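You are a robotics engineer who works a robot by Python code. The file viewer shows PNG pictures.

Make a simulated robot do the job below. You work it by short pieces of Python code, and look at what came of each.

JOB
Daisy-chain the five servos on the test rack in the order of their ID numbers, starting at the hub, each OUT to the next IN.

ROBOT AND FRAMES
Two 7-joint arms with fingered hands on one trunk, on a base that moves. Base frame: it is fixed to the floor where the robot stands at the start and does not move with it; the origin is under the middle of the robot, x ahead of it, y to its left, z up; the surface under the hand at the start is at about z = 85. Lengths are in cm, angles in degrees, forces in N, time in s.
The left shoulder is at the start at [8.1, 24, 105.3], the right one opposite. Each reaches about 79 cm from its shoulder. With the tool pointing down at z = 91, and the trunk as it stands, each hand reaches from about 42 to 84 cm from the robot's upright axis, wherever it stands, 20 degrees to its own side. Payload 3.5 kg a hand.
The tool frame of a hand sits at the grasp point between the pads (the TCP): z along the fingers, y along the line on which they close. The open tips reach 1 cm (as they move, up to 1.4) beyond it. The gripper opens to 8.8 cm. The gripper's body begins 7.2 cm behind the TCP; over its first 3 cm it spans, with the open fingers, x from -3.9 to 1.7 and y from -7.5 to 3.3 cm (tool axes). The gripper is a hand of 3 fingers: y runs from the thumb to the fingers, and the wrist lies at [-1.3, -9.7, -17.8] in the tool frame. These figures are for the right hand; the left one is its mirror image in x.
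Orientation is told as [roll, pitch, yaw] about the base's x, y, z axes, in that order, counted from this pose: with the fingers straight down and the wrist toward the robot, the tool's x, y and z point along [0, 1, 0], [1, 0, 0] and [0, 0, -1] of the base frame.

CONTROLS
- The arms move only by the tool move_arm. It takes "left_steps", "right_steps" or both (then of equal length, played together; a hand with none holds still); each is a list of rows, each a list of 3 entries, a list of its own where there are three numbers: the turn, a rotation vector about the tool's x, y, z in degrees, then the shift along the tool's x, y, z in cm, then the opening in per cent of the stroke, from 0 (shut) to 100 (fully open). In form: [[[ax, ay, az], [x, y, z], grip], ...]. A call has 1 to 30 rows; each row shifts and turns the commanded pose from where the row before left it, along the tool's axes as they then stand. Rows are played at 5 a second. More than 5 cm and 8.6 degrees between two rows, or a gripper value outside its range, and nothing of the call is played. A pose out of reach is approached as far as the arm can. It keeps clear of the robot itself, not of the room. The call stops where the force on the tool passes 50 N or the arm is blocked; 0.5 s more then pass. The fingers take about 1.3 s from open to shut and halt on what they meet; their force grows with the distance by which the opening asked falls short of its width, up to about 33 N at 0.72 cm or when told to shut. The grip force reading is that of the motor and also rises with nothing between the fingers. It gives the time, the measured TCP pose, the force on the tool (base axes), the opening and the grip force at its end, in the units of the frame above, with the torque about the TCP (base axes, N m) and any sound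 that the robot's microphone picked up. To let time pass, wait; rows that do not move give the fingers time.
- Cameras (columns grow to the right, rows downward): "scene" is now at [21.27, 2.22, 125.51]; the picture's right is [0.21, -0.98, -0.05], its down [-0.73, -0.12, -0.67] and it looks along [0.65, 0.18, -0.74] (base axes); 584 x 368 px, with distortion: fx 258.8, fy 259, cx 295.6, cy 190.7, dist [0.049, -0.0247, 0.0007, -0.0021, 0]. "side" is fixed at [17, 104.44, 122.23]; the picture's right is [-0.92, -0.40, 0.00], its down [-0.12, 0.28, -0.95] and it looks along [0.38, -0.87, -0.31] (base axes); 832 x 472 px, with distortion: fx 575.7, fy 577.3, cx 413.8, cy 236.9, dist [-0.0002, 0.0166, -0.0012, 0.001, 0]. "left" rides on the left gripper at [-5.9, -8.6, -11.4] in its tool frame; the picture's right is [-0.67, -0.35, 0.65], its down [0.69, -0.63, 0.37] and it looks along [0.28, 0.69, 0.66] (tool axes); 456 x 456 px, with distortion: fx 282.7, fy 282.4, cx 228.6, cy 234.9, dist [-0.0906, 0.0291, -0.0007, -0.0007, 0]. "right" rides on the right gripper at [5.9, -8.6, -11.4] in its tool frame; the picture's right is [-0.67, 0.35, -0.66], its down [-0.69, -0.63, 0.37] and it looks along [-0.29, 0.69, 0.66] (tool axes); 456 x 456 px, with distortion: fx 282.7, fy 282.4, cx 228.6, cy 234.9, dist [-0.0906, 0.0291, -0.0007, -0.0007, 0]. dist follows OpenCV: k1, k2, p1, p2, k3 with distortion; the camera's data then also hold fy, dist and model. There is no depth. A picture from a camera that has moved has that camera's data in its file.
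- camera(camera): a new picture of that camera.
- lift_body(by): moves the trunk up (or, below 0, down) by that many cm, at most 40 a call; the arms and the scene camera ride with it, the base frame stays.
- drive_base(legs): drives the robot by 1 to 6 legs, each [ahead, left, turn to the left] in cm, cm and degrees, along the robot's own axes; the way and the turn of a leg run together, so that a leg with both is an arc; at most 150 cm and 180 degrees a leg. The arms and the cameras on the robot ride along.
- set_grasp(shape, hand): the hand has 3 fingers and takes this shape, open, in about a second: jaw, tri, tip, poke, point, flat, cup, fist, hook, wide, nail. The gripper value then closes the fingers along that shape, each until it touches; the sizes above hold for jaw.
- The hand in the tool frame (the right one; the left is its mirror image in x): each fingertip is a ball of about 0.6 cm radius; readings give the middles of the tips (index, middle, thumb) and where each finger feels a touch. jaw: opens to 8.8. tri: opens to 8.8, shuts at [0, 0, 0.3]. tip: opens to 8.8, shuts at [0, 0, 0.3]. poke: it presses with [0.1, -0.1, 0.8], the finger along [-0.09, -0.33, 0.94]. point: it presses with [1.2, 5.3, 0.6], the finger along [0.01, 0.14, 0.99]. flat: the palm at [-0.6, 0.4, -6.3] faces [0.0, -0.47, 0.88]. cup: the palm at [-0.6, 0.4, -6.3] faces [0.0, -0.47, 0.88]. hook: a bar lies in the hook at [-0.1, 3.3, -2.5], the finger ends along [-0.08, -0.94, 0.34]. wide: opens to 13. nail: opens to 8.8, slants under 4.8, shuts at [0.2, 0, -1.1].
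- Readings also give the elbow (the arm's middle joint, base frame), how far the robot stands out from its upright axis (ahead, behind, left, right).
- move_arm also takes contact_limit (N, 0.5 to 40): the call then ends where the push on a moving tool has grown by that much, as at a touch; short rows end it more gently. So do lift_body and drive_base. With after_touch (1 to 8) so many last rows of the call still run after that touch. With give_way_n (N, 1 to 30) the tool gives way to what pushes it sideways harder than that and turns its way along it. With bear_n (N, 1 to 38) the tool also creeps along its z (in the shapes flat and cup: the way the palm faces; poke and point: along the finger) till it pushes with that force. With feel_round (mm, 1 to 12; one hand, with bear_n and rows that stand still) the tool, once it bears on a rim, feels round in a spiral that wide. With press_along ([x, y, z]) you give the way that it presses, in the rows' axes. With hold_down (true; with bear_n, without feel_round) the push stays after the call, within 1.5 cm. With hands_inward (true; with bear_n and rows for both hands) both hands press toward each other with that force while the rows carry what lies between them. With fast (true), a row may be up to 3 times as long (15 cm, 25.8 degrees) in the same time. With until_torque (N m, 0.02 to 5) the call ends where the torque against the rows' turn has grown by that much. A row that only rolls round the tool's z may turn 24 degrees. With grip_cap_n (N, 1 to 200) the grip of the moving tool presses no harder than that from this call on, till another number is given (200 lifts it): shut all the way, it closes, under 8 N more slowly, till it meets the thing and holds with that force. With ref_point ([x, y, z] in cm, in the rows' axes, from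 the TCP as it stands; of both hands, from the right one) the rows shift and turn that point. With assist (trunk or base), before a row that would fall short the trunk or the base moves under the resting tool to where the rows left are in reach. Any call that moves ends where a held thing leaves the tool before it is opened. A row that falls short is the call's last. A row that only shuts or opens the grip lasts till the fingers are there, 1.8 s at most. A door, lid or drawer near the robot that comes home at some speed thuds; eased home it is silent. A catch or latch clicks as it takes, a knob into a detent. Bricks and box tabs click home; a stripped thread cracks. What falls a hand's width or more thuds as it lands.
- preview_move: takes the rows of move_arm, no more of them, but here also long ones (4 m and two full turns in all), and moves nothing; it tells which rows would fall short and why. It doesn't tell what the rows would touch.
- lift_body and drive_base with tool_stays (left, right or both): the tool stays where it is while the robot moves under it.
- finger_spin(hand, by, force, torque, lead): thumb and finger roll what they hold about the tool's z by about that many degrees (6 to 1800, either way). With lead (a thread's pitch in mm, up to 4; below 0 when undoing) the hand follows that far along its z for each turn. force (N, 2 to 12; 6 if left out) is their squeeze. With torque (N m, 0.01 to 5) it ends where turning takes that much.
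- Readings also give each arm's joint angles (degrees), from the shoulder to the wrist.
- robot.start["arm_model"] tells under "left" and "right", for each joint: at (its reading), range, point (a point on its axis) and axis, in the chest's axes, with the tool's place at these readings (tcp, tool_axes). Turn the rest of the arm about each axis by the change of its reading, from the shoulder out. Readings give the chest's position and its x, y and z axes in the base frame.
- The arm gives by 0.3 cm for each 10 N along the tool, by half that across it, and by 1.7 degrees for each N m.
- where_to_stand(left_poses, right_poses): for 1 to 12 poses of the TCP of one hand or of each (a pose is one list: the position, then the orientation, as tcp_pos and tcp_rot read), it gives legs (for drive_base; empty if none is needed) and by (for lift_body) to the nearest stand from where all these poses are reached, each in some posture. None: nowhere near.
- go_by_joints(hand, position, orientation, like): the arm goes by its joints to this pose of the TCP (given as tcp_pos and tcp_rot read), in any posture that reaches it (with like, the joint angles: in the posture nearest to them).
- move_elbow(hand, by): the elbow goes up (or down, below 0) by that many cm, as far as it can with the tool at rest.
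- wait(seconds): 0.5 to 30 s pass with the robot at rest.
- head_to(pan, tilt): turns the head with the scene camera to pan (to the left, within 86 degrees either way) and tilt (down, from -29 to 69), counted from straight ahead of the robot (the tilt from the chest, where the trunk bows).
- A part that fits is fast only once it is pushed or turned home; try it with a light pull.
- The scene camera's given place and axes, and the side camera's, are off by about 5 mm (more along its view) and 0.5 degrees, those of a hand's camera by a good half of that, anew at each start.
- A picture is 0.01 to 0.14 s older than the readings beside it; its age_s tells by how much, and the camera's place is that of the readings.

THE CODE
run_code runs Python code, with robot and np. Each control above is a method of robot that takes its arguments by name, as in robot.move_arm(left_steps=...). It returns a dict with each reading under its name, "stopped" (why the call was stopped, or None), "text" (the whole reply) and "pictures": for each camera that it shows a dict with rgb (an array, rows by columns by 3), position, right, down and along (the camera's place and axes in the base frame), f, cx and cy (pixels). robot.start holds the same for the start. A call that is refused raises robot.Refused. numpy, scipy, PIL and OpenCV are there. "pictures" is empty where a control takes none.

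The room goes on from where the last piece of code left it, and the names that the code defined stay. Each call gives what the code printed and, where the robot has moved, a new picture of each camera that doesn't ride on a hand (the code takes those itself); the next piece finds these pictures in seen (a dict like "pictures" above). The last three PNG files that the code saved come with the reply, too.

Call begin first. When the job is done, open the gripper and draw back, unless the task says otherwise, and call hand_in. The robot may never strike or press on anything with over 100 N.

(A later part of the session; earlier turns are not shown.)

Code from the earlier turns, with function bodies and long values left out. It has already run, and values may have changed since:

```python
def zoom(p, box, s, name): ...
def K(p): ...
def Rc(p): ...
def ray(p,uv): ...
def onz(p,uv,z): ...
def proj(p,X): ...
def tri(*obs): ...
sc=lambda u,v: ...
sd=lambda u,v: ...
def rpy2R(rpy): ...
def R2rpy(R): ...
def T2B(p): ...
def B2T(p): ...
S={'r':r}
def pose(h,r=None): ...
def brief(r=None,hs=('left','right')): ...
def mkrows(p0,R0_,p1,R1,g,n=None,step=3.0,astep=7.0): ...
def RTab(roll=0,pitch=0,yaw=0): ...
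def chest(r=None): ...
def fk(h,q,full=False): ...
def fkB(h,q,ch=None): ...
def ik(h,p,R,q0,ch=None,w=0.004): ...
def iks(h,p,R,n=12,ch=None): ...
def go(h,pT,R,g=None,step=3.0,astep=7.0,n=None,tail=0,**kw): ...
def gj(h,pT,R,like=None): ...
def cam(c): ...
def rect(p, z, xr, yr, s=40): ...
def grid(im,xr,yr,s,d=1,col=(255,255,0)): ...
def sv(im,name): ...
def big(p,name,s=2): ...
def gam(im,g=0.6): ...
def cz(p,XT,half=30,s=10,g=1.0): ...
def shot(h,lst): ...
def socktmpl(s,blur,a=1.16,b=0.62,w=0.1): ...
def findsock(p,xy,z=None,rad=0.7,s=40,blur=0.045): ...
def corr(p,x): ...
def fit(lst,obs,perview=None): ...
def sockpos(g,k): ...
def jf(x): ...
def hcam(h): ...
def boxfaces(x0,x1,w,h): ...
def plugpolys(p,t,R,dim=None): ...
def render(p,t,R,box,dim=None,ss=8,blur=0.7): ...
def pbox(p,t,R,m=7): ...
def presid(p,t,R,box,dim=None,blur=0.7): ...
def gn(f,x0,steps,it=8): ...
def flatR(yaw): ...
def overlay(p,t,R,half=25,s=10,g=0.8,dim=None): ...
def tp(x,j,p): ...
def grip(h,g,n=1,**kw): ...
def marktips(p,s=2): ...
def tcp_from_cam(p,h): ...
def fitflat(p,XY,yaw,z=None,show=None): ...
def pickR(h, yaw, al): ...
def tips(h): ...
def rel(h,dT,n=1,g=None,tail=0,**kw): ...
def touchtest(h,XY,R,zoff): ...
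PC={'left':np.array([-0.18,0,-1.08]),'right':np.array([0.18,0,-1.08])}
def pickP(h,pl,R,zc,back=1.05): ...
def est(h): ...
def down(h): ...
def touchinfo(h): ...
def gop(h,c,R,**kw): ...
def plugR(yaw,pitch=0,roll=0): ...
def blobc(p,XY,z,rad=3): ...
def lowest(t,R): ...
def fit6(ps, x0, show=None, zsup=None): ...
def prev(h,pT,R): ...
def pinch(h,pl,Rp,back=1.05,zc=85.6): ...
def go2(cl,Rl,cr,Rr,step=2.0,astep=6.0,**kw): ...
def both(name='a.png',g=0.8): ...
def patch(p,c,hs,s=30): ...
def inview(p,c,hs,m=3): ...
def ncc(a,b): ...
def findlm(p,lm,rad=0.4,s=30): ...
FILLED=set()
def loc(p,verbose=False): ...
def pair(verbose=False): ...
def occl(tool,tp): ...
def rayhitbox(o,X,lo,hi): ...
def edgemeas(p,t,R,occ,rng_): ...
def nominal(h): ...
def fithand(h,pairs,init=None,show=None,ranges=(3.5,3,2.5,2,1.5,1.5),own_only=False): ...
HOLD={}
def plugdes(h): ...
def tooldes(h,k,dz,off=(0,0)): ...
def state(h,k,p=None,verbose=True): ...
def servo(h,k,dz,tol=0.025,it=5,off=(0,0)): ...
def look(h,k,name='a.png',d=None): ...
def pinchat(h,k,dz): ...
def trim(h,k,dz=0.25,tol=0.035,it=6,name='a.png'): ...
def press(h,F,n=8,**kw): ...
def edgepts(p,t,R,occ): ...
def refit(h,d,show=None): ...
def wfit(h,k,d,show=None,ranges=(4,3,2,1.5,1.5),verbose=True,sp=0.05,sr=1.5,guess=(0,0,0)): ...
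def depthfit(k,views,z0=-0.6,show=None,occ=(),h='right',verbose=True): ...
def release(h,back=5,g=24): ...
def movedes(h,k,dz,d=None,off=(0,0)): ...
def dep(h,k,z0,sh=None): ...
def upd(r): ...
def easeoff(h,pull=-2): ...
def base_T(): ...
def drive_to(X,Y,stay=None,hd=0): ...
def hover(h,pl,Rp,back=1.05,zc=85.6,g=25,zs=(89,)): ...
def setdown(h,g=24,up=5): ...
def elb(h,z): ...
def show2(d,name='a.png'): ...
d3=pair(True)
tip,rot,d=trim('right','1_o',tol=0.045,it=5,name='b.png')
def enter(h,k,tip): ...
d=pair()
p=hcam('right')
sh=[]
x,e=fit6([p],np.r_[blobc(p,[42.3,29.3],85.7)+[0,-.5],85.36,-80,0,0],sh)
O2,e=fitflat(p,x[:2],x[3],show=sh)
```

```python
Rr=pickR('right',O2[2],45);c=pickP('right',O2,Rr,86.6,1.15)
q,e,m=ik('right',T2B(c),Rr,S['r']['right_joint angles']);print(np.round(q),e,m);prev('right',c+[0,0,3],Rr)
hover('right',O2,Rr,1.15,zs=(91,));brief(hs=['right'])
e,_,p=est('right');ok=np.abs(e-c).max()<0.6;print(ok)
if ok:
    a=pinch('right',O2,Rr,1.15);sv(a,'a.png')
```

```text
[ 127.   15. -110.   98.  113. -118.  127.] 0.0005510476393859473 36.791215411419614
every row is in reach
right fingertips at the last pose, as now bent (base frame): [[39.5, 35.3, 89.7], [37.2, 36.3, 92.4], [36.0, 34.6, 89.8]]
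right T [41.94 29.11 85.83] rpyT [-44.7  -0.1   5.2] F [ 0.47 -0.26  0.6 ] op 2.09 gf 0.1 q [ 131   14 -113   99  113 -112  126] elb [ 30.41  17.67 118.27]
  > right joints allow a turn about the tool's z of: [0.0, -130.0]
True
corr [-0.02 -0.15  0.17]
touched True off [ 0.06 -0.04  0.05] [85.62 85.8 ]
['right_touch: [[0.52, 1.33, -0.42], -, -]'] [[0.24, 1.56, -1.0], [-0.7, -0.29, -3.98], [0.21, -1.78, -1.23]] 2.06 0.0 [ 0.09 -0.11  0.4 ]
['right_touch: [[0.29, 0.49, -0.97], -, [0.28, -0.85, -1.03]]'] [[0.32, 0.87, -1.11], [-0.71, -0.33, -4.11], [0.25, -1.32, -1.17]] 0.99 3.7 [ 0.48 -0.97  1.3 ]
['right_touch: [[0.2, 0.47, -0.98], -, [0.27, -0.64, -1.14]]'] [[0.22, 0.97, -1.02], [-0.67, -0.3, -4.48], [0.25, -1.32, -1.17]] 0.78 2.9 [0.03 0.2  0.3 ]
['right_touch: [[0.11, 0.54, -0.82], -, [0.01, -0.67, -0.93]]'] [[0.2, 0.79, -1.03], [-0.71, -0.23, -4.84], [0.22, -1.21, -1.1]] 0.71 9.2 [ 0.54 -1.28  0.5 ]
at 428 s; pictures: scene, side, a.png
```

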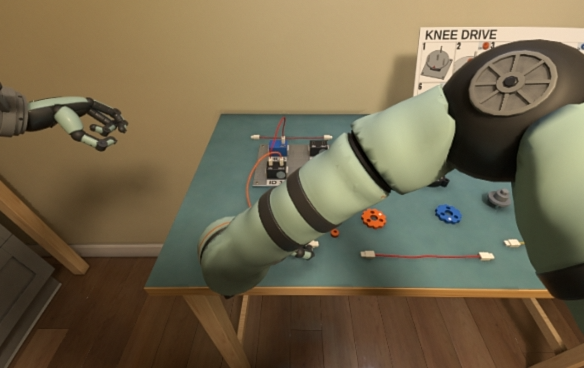

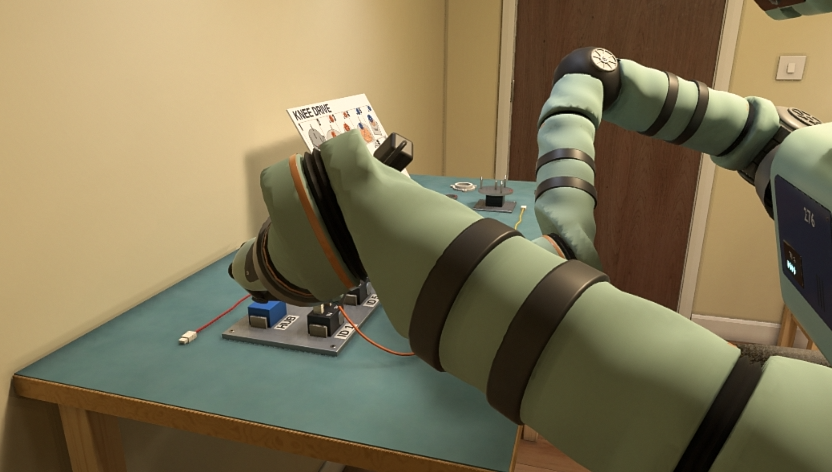

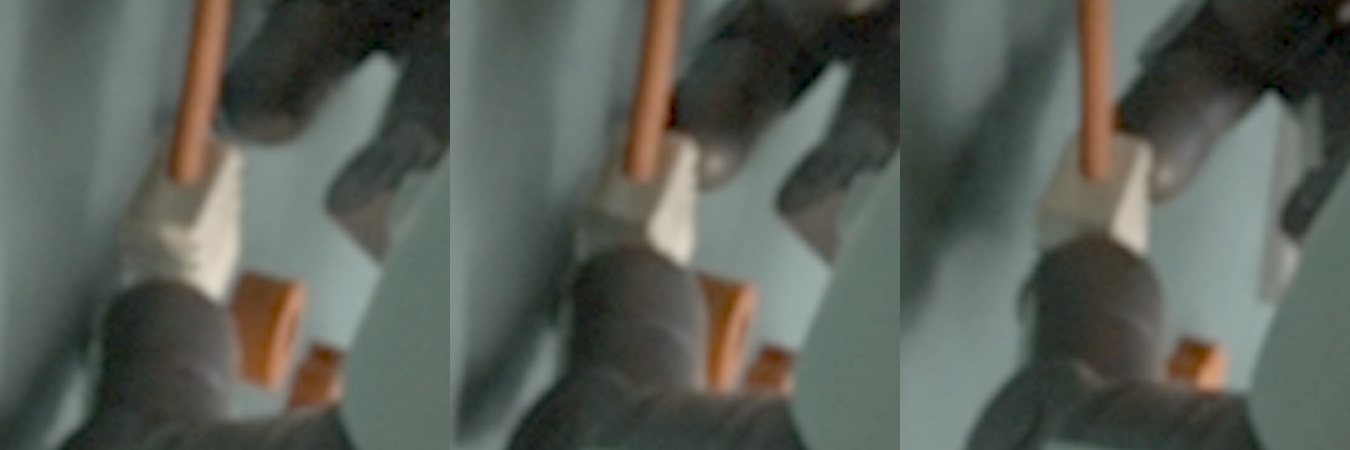

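```python
for c,o in (([43,28,91],(-35,0,5)),([47,22,95],(10,0,0)),([51,17,96],(45,0,0))):
    r=gop('right',c,RTab(*o),step=1.5,astep=5)
    if r['stopped']: print(r['stopped']);break
s1=cam('scene')
drive_to(2,25,'right');brief()
gop('right',[62,15,96],RTab(45),step=1.5);s2=cam('scene');gop('right',[70,17,94],RTab(45),step=1.5);touchinfo('right');brief()
big(hcam('right'),'a.png');sv(np.hstack([s1['rgb'],s2['rgb']]),'b.png')
```

```text
base (array([ 2.38, 24.92]), np.float64(0.0020960592015448754)) None
left T [ 61.34  55.06 102.05] rpyT [-45.    0.1   0. ] F [-0.11 -0.09 -0.8 ] op 2.18 gf 0.0 q [ 56  85 -24  94 129 -62  50] elb [ 24.38  76.59 106.85]
right T [51.36 17.52 95.07] rpyT [44.9  0.3  0. ] F [ 0.21  0.07 -0.3 ] op 0.67 gf 8.5 q [ 90  80 -74 134  61 -44 126] elb [ 30.83 -22.48 111.14]
  > right_touch: [[0.31, 0.51, -1.0], -, [0.2, -0.72, -1.26]]
['right_touch: [[0.31, 0.53, -1.04], -, [0.35, -0.73, -1.06]]'] [[0.2, 0.79, -1.03], [-0.71, -0.23, -4.84], [0.28, -1.19, -1.2]] 0.64 8.7 [-0.43  0.56 -1.2 ]
left T [ 61.41  55.17 102.16] rpyT [-45.1   0.1  -0.1] F [-0.45 -0.35 -0.3 ] op 2.18 gf 0.1 q [ 56  85 -24  94 129 -62  50] elb [ 24.71  76.8  107.16]
right T [70.09 17.52 93.27] rpyT [44.8  0.1 -0.1] F [-0.43  0.56 -1.2 ] op 0.64 gf 8.7 q [ 95  59 -79  85  96 -31  74] elb [ 38.3  -14.24 109.1 ]
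  > right_touch: [[0.31, 0.53, -1.04], -, [0.35, -0.73, -1.06]]
  > right joints allow a turn about the tool's z of: [100.0, -10.0]
at 441 s; pictures: scene, side, a.png, b.png
```

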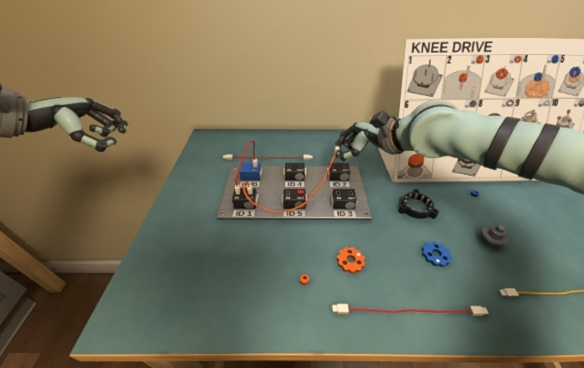

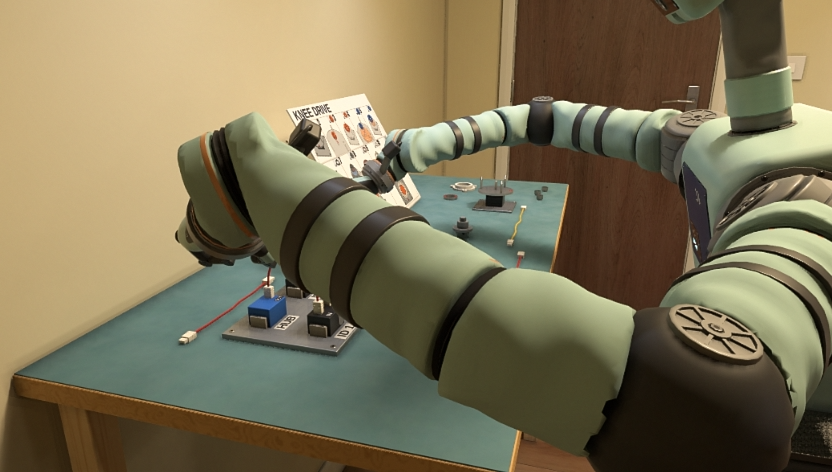

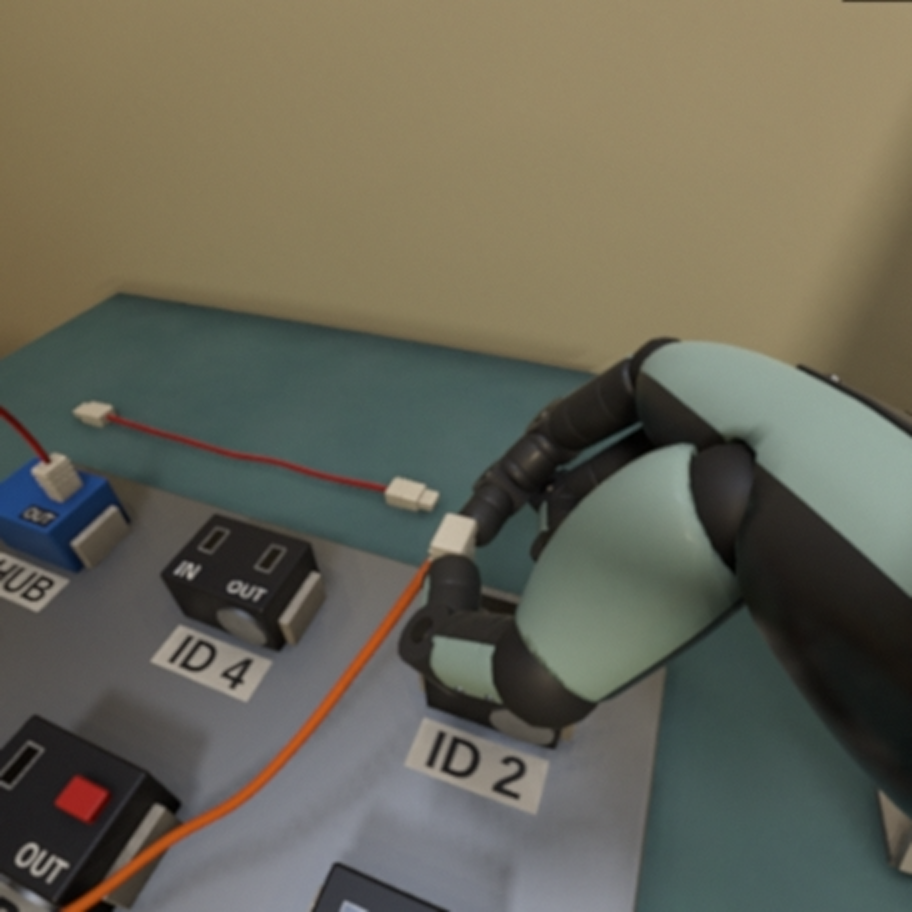

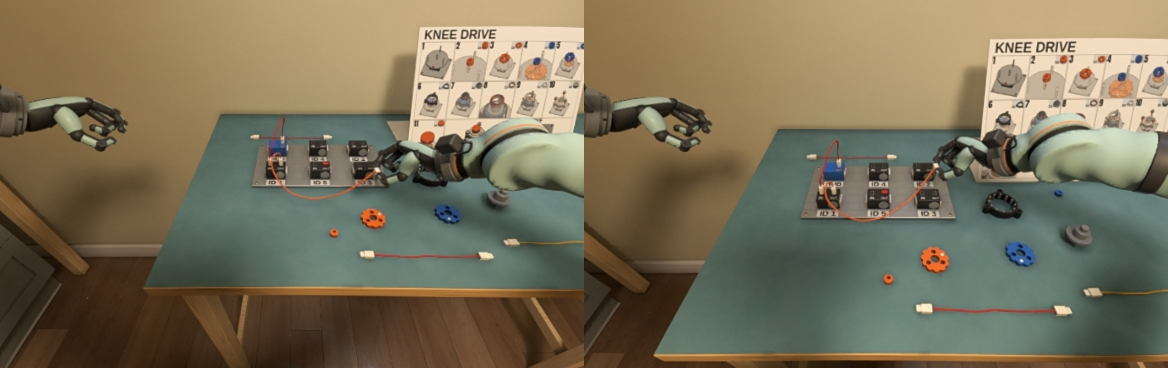

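```python
gop('left',[60,40,103],RTab(-35));gop('left',[68,27,97],RTab(-35));brief()
d=pair(True);show2(d);c=B2T(d['right']['tool'][0]+d['right']['tool'][1]@PC['right'])
sv(np.hstack([cz(d['left'],c,40,7,0.7),cz(d['right'],c,40,7,0.7)]),'b.png')
```

```text
left T [67.96 26.74 96.29] rpyT [-35.4   0.3   0.2] F [ 0.01  0.1  -0.2 ] op 2.18 gf 0.0 q [ 86  45 -51  88  82 -68  92] elb [ 40.34  60.28 103.72]
right T [70.07 17.41 93.16] rpyT [44.9  0.2  0. ] F [-0.13  0.52 -0.4 ] op 0.63 gf 9.3 q [ 95  59 -80  85  96 -31  74] elb [ 38.03 -14.42 109.07]
  > right_touch: [[0.24, 0.55, -0.88], -, [0.27, -0.7, -1.08]]
  > left joints allow a turn about the tool's z of: [100.0, -90.0]
loc 12 [ 0.06  0.02 -0.03  0.02  0.02 -0.04] rms px 0.07
loc 8 [ 0.04 -0.02 -0.06  0.01  0.02 -0.02] rms px 0.06
at 445 s; pictures: scene, side, a.png, b.png
```

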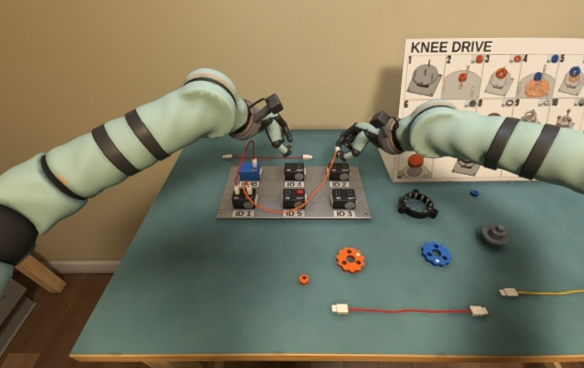

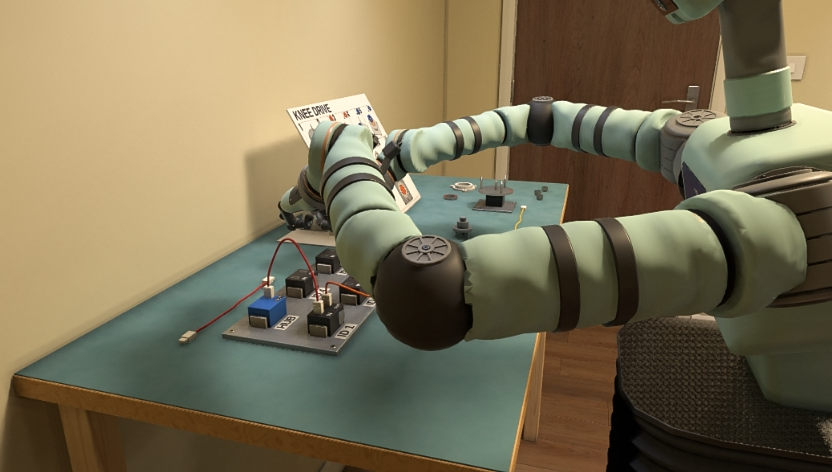

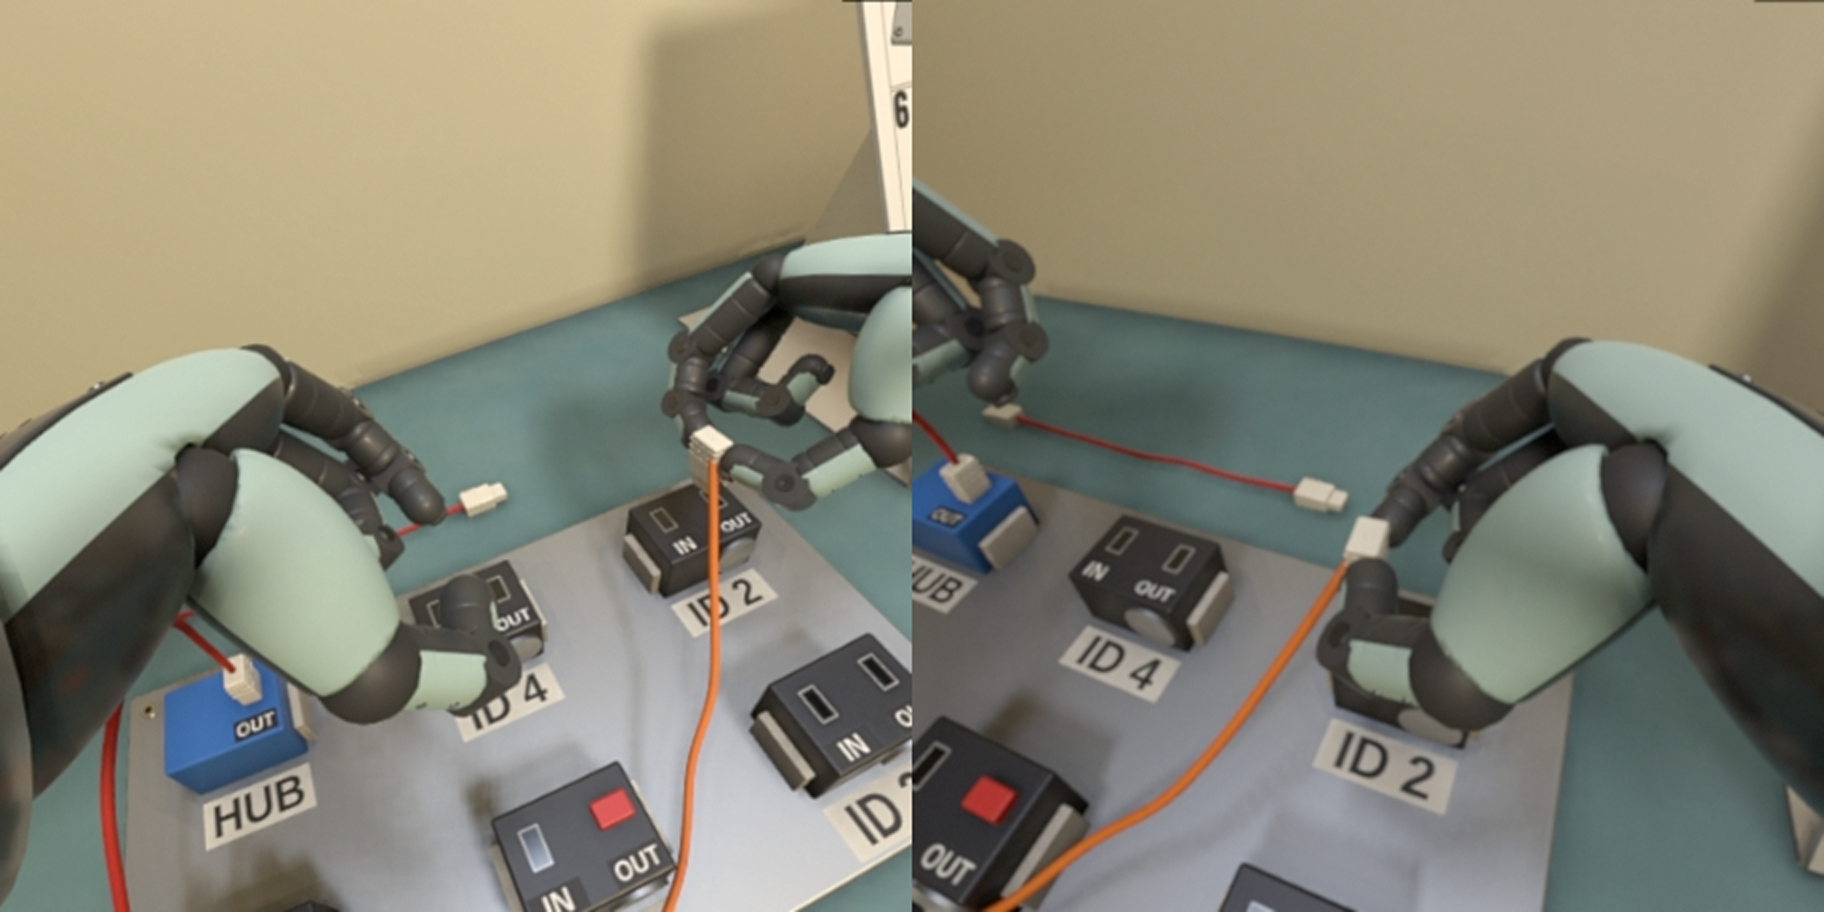

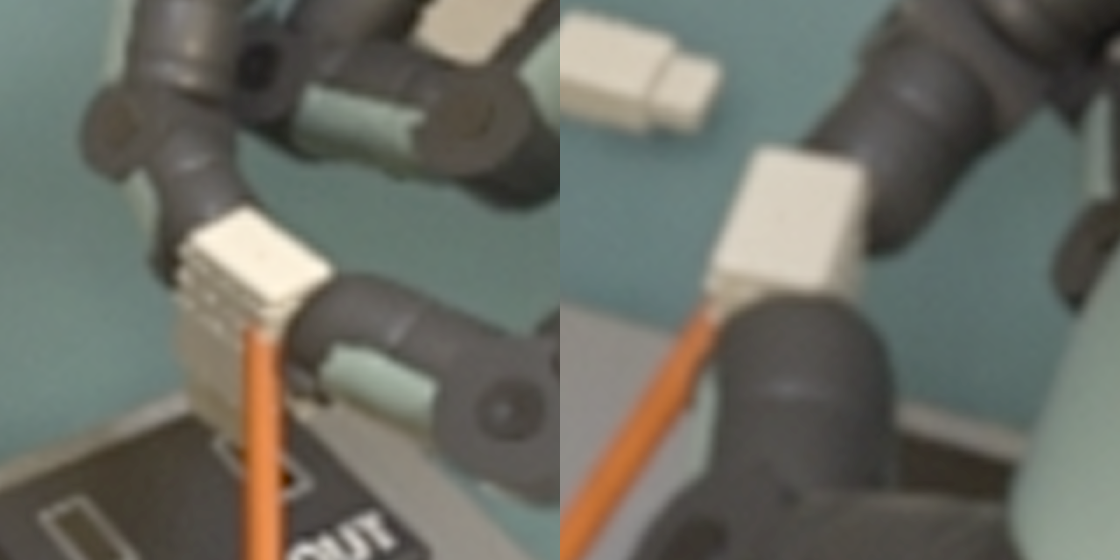

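```python
go2([71,26,95],RTab(-40,0,-15),[71.5,17,92.5],RTab(45));d1=pair(True)
go2([72.5,25,94],RTab(-40,0,-20),[71.6,17,91.5],RTab(45));d2=pair(True)
sh=[];HOLD['right']=fithand('right',[d,d1,d2],show=sh);sv(np.hstack(sh),'b.png')
movedes('right','2_i',0.35,d2)
tip,rot,d=trim('right','2_i',tol=0.045,it=5);brief()
```

```text
loc 5 [ 0.03 -0.06  0.02  0.03  0.05  0.02] rms px 0.04
loc 8 [ 0.09  0.06  0.08  0.01  0.03 -0.15] rms px 0.09
loc 5 [ 0.03  0.04  0.09  0.01 -0.    0.  ] rms px 0.03
loc 8 [ 0.01 -0.01 -0.01  0.02  0.02 -0.04] rms px 0.08
right in hand: tip [-0.91 -0.06  0.43] rot vs nominal (about n,w,u) [-5.43 -1.68 -0.97] pinch in plug [-1.18 -0.15  0.35] res 0.19 shifts [-0.    0.02 -0.    0.    0.02 -0.   -0.01  0.    0.  ]
  wfit tip [-0.072, 0.049, 0.403] rot [ 0.15 -0.1  -0.23] nlm 8 5 x [ 0.    0.01 -0.    0.34  0.29 -0.25 -0.   -0.01  0.  ] npts [50, 102]
  wfit tip [-0.01, 0.023, 0.308] rot [ 0.13 -0.05 -0.61] nlm 8 6 x [ 0.    0.01 -0.    0.72  0.28 -0.31 -0.   -0.01  0.  ] npts [50, 102]
left T [72.42 24.4  93.08] rpyT [-39.9   0.2 -19.9] F [ 0.47 -0.26 -1.2 ] op 2.18 gf 0.1 q [ 86  30 -43  54 106 -65  41] elb [ 42.23  53.1  101.16]
right T [71.66 17.55 89.92] rpyT [46.6 -1.1 -5.5] F [ 0.27 -0.24  0.1 ] op 0.62 gf 9.4 q [ 93  56 -83  84  78 -24  91] elb [ 39.06 -13.63 107.9 ]
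  > right_touch: [[0.19, 0.55, -0.91], -, [0.1, -0.7, -1.04]]
at 452 s; pictures: scene, side, b.png, a.png
```

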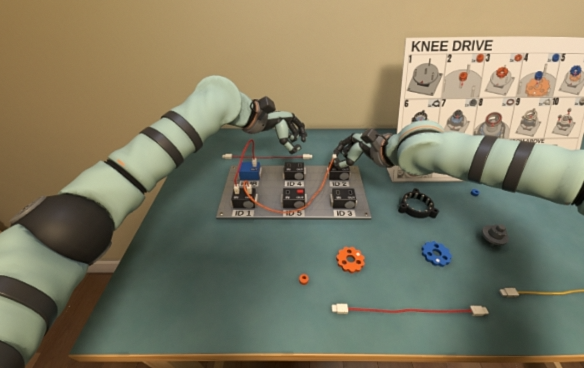

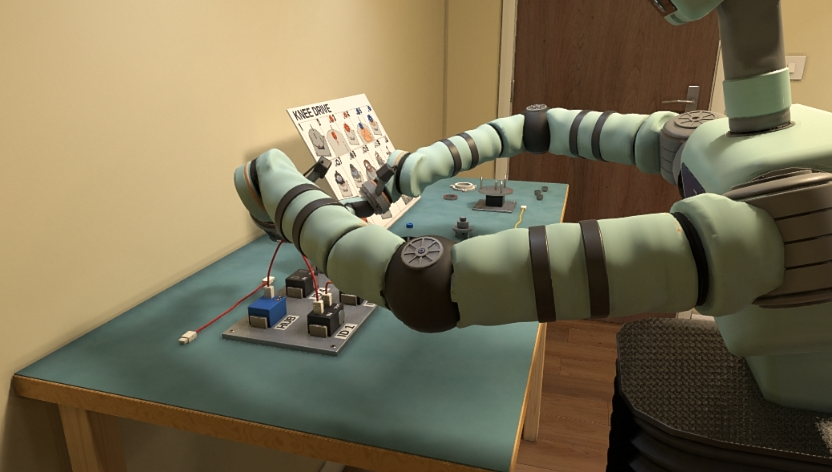

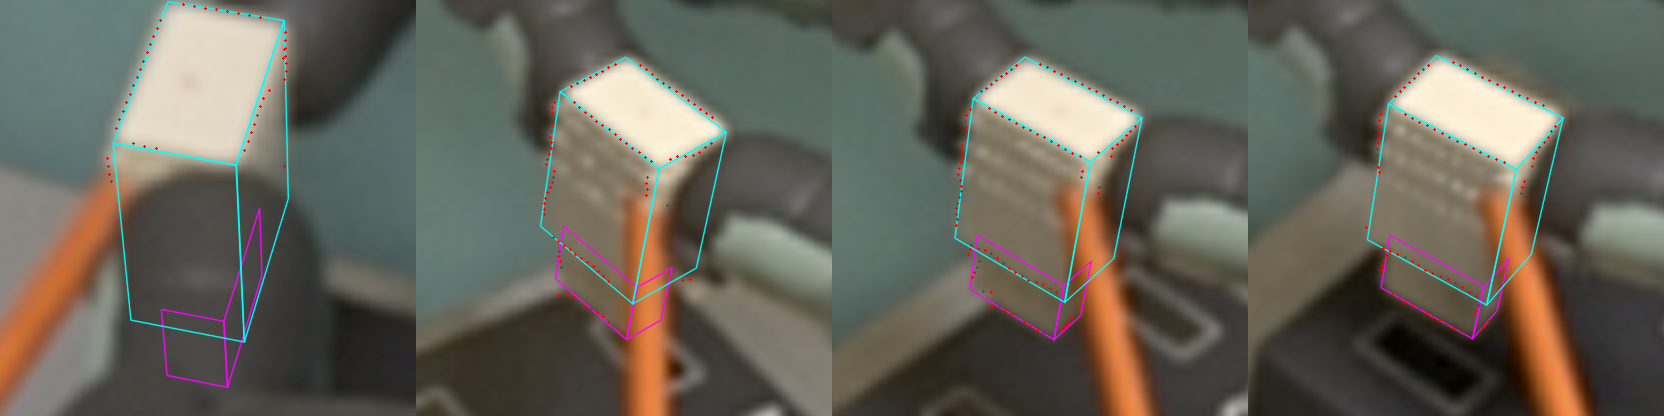

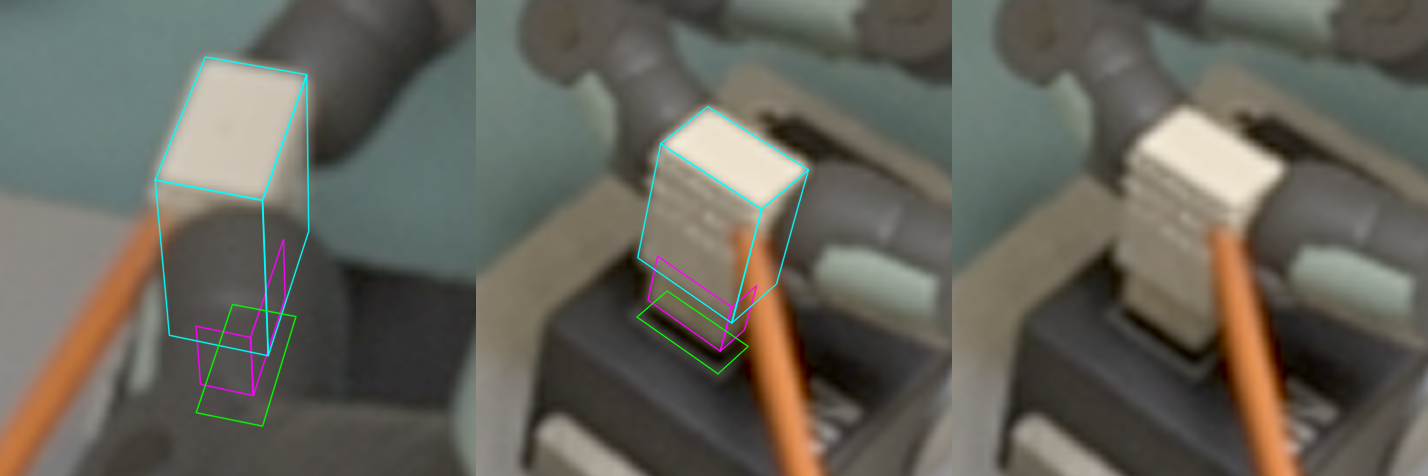

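```python
def home(h,k,name='b.png'):
    press(h,10,n=5);dep(h,k,-0.3)
    press(h,16,n=10);z=dep(h,k,-0.7)
    press(h,18,n=6);sh=[];z=dep(h,k,-0.75,sh);touchinfo(h);sv(np.hstack(sh),name);return z
t=enter('right','2_i',tip)
if t[2]<-0.12 and np.abs(t[:2]).max()<0.12: home('right','2_i')
```

```text
touched True [ 0.02 -1.41  2.  ]
press 5 F [1.64 0.19 3.6 ] gf 19.8 None []
  wfit tip [-0.028, -0.055, -0.185] rot [ 0.26  1.46 -4.04] nlm 8 6 x [ 0.03  0.02 -0.    4.13  0.43 -1.76 -0.01 -0.01  0.  ] npts [55, 86]
  right 2_i tip off [-0.008, -0.088, -0.233] rot [-0.18 -0.3   0.09] nlm 8 F [ 0.01 -0.71  4.5 ]
press 10 F [ 2.45 -1.32  9.3 ] gf 19.5 None []
  right 2_i tip off [0.007, -0.111, -0.319] rot [-0.01 -0.45  0.08] nlm 8 F [ 2.57 -0.43 10.  ]
  depth 2_i -0.201 [-0.   -0.01 -0.2   2.46  2.7  -1.25] [6, 8]
   [460.1 s] heard: snap
press 16 F [ 1.16 -1.16 10.6 ] gf 20.1 None ['heard: snap']
  right 2_i tip off [-0.008, -0.139, -1.044] rot [-0.16 -0.5   0.07] nlm 8 F [ 2.18 -1.89 10.3 ]
  depth 2_i -0.758 [ 0.   -0.   -0.76  4.46  2.56 -1.82] [7, 8]
press 18 F [ 0.4  -1.56 17.8 ] gf 19.9 None []
  right 2_i tip off [-0.011, -0.142, -1.193] rot [ 0.02 -0.66  0.14] nlm 8 F [ 0.63 -0.58 17.2 ]
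  depth 2_i -0.788 [ 0.   -0.   -0.79  4.59  2.57 -1.23] [7, 8]
['right_touch: [[0.02, 0.49, -0.61], -, [0.29, -0.76, -0.77]]'] [[0.2, 0.79, -1.03], [-0.71, -0.23, -4.84], [0.4, -1.07, -1.15]] 0.66 19.9 [ 0.63 -0.58 17.2 ]
at 463 s; pictures: scene, side, a.png, b.png
```

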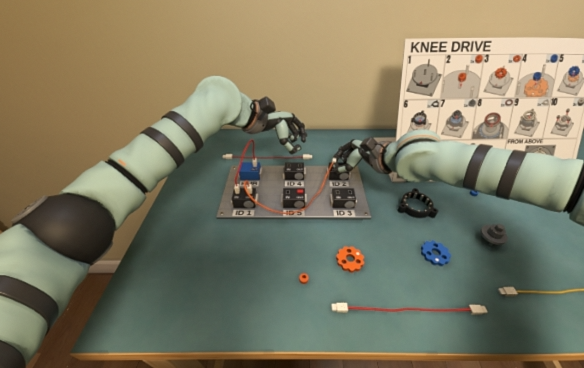

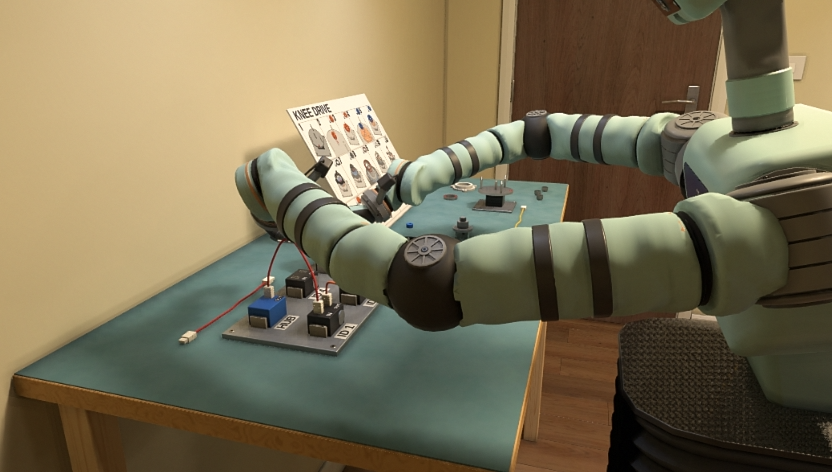

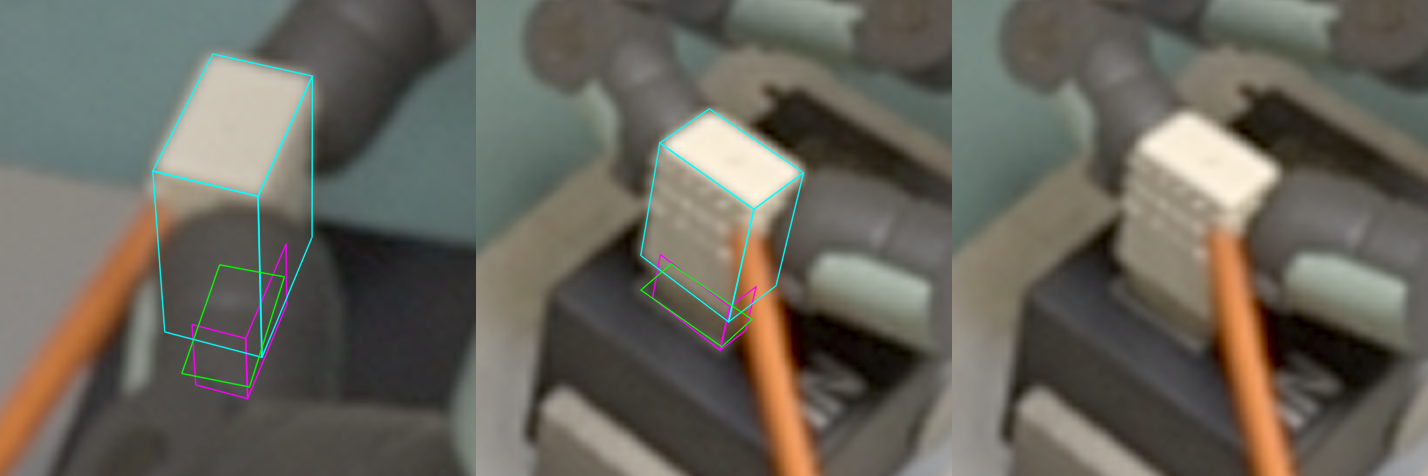

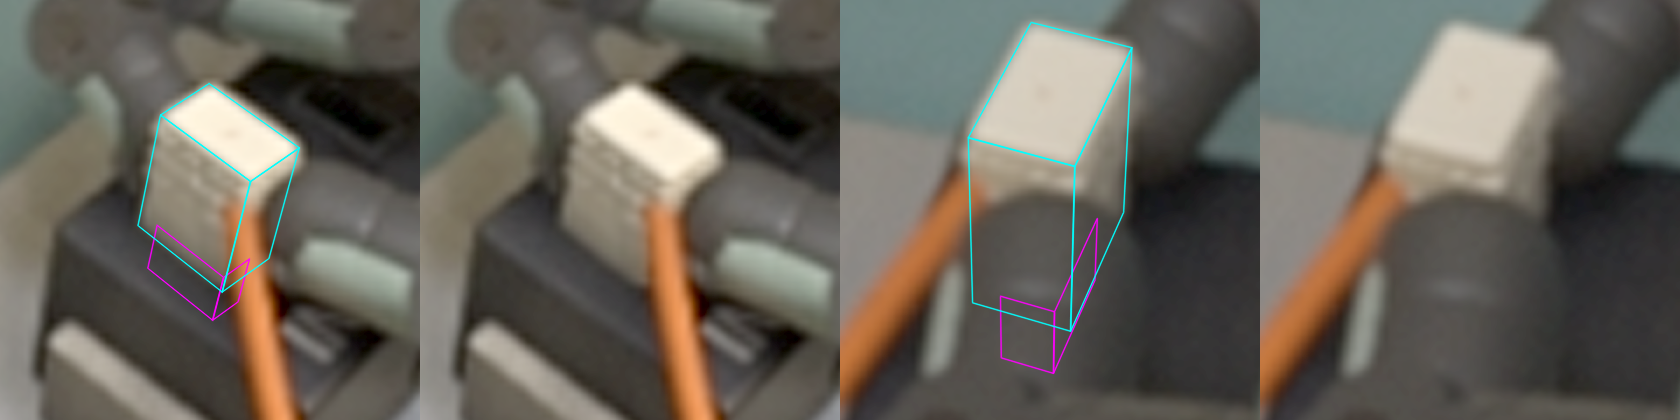

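```python
easeoff('right');release('right',back=4);FILLED.add('2_i')
d=pair();sh=[];depthfit('2_i',[d['left'],d['right']],-0.75,sh);sv(np.hstack(sh),'b.png')
go2([62,29,103],RTab(-30),[62,13,99],RTab(30))
drive_to(-8,12);brief()
go2([44,24,96],RTab(-10),[44,-4,96],RTab(10))
go2([39,22.5,90.5],RTab(0),[39,-5.5,90.5],RTab(0));brief()
pl_,pr=both();sh=[]
Cl,e=fitflat(pl_,[40.3,19.3],90,show=sh);print(Cl,e);Cr,e=fitflat(pr,[40.3,-2.6],-90,show=sh);print(Cr,e);sv(np.hstack(sh),'c.png')
```

```text
ease [-1.43 -0.59  8.68]
   ease [-3.2  -1.43  2.76]
   ease [-1.52 -0.46 -1.36]
   ease [-1.71  0.17 -1.8 ]
   ease [-1.6  -0.11 -3.73]
[] [[0.21, 1.77, -0.96], [-0.67, -0.34, -3.92], [0.11, -1.73, -1.19]] 2.16 0.0 [-0.25  0.43  0.1 ]
  depth 2_i -0.761 [ 0.   -0.01 -0.76 -4.26  1.2   0.91] [7, 7]
base (array([-7.96, 12.22]), np.float64(-0.09790394079845477)) None
left T [ 51.39  15.41 102.07] rpyT [-30.1   0.    0. ] F [ 0.24  0.27 -0.3 ] op 2.18 gf 0.1 q [ 94  54 -53 103  91 -81 105] elb [ 29.05  50.27 108.83]
right T [51.55  0.21 97.93] rpyT [29.8 -0.1 -0.3] F [-0.07  0.21  0.5 ] op 2.16 gf 0.1 q [108  73 -86 108  92 -49  92] elb [ 23.17 -31.68 115.89]
left T [39.14 22.48 89.73] rpyT [-0.4 -0.1  0. ] F [-0.32 -0.16 -0.1 ] op 2.18 gf 0.0 q [  93   61  -71  133   89 -108  129] elb [ 27.61  52.92 109.46]
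right T [39.09 -5.77 89.27] rpyT [0.2 0.1 0. ] F [-0.19  0.12  0.7 ] op 2.16 gf 0.1 q [111  78 -96 137  79 -81 117] elb [ 21.4  -33.67 116.22]
  > left joints allow a turn about the tool's z of: [150.0, -30.0]
  > right joints allow a turn about the tool's z of: [80.0, -140.0]
[40.4  19.67 88.87] 6.2
[ 40.14  -2.42 -89.7 ] 6.4
at 479 s; pictures: scene, side, b.png, a.png, c.png
```

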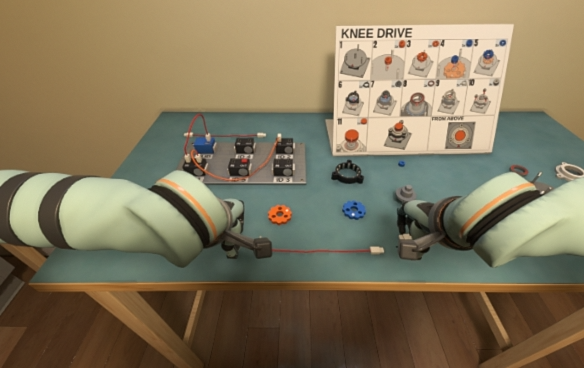

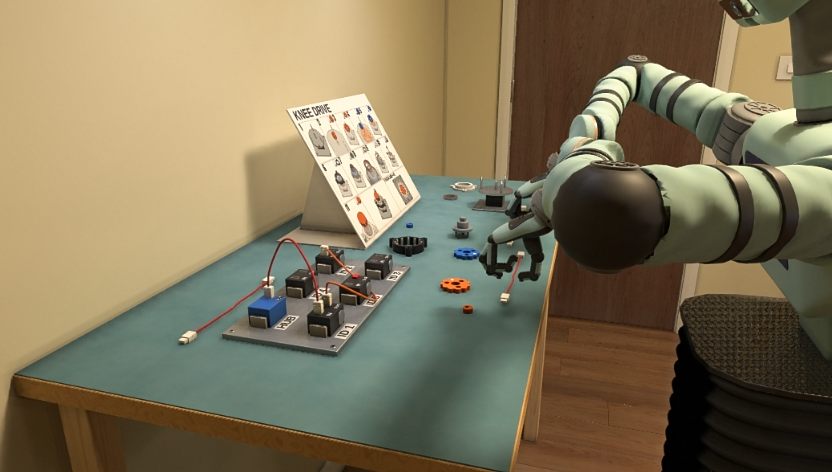

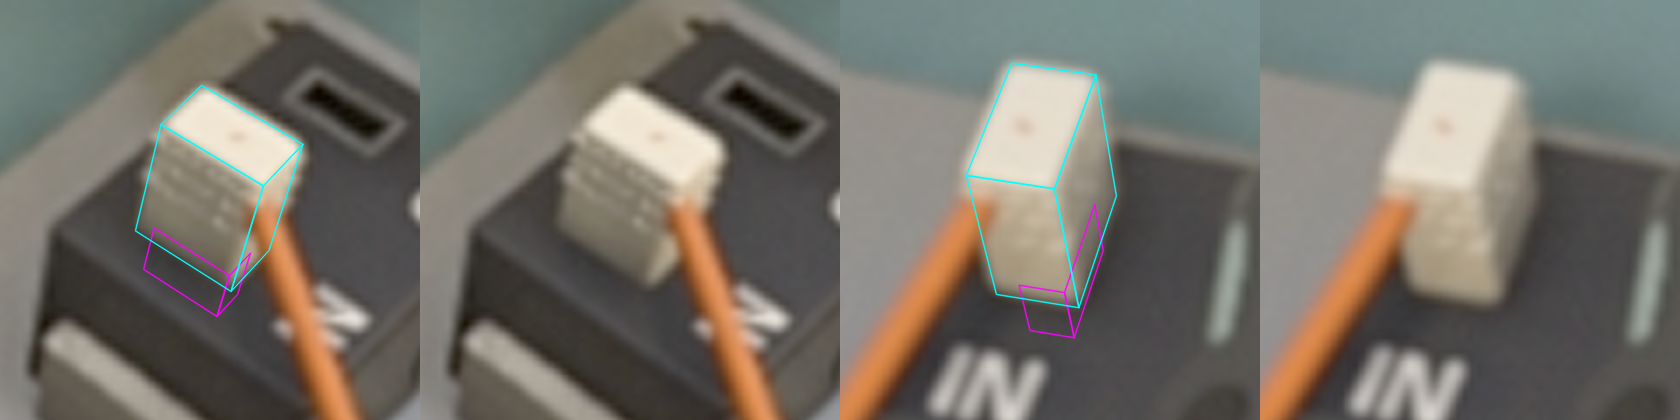

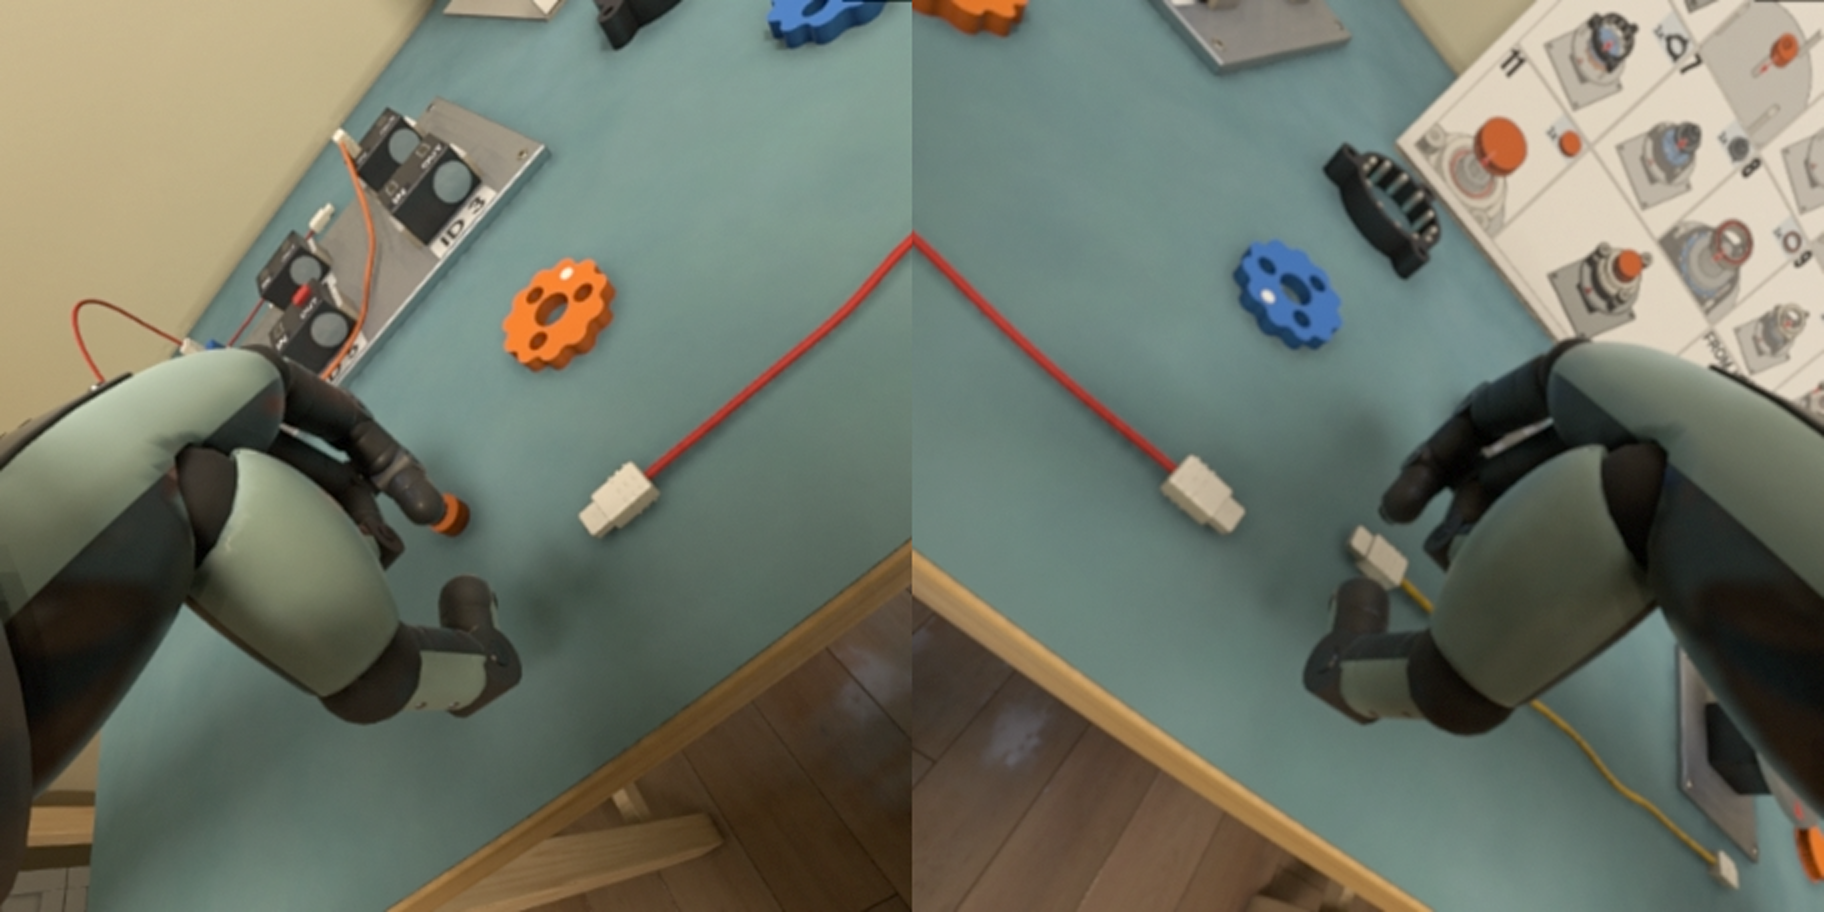

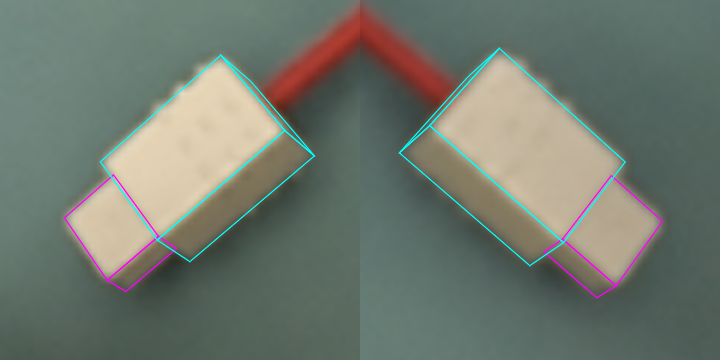

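```python
gop('right',[44,-12,100],RTab(30));drive_to(-10,10,'both')
Rp=pickR('left',Cl[2],45);c=pickP('left',Cl,Rp,86.6,1.15);prev('left',c+[0,0,3],Rp)
hover('left',Cl,Rp,1.15,zs=(91,));brief(hs=['left'])
e,_,p=est('left');ok=np.abs(e-c).max()<0.6;print(ok)
if ok:
    a=pinch('left',Cl,Rp,1.15);sv(a,'a.png')
    gop('left',[40.3,17.3,88],RTab(0,0,-10),astep=5);gop('left',[40.3,16.2,88.3],RTab(-45,0,-30),astep=5);touchinfo('left');brief()
```

```text
base (array([-10.  ,   9.86]), np.float64(0.3020960592015447)) None
every row is in reach
left fingertips at the last pose, as now bent (base frame): [[39.4, 23.6, 89.8], [37.6, 22.0, 92.4], [36.1, 23.3, 89.7]]
left T [40.11 19.5  85.95] rpyT [45.2  0.1 -1.4] F [-0.72 -0.92 -0.4 ] op 2.18 gf 0.1 q [ 114   31 -101  108  112 -137  136] elb [ 30.51  33.66 112.48]
  > left joints allow a turn about the tool's z of: [130.0, -40.0]
True
corr [ 0.27 -0.09  0.03]
touched True off [ 0.18 -0.08  0.07] [85.58 85.79]
['left_touch: [-, -, [-0.53, -1.44, -0.61]]'] [[-0.19, 1.74, -1.06], [0.74, -0.3, -3.96], [0.0, -1.76, -1.16]] 2.26 0.2 [ 0.17 -0.22  0.2 ]
['left_touch: [[-0.19, 0.45, -0.77], -, [-0.05, -0.7, -1.11]]'] [[-0.31, 0.93, -1.06], [0.81, -0.34, -4.41], [-0.22, -1.27, -1.2]] 0.95 4.1 [-0.16  0.32  1.2 ]
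['left_touch: [[-0.3, 0.42, -0.99], -, [-0.2, -0.76, -1.08]]'] [[-0.31, 0.75, -0.94], [0.75, -0.21, -4.64], [-0.2, -1.31, -1.04]] 0.73 3.2 [ 0.78  0.61 -1.1 ]
['left_touch: [[-0.28, 0.4, -0.87], -, [-0.21, -0.77, -0.98]]'] [[-0.46, 0.75, -0.96], [0.68, -0.15, -4.91], [-0.15, -1.2, -1.12]] 0.55 9.8 [ 0.52  0.13 -1.1 ]
['left_touch: [[-0.39, 0.42, -1.07], -, [-0.26, -0.84, -1.1]]'] [[-0.32, 0.74, -0.99], [0.68, -0.15, -4.91], [-0.26, -1.25, -1.11]] 0.6 8.6 [-0.51  0.77  0.2 ]
left T [39.92 15.68 87.25] rpyT [-44.8  -0.3 -29.8] F [-0.51  0.77  0.2 ] op 0.6 gf 8.6 q [ 62  61 -50 110 107 -46  46] elb [20.   54.57 98.63]
right T [ 43.92 -11.53  99.03] rpyT [29.6  0.2 -0.2] F [ 0.47 -0.26  0.  ] op 2.16 gf 0.1 q [110  94 -91 119 102 -44  76] elb [ 11.89 -39.77 116.98]
  > left_touch: [[-0.39, 0.42, -1.07], -, [-0.26, -0.84, -1.1]]
  > left joints allow a turn about the tool's z of: [90.0, -120.0]
at 499 s; pictures: scene, side, a.png
```

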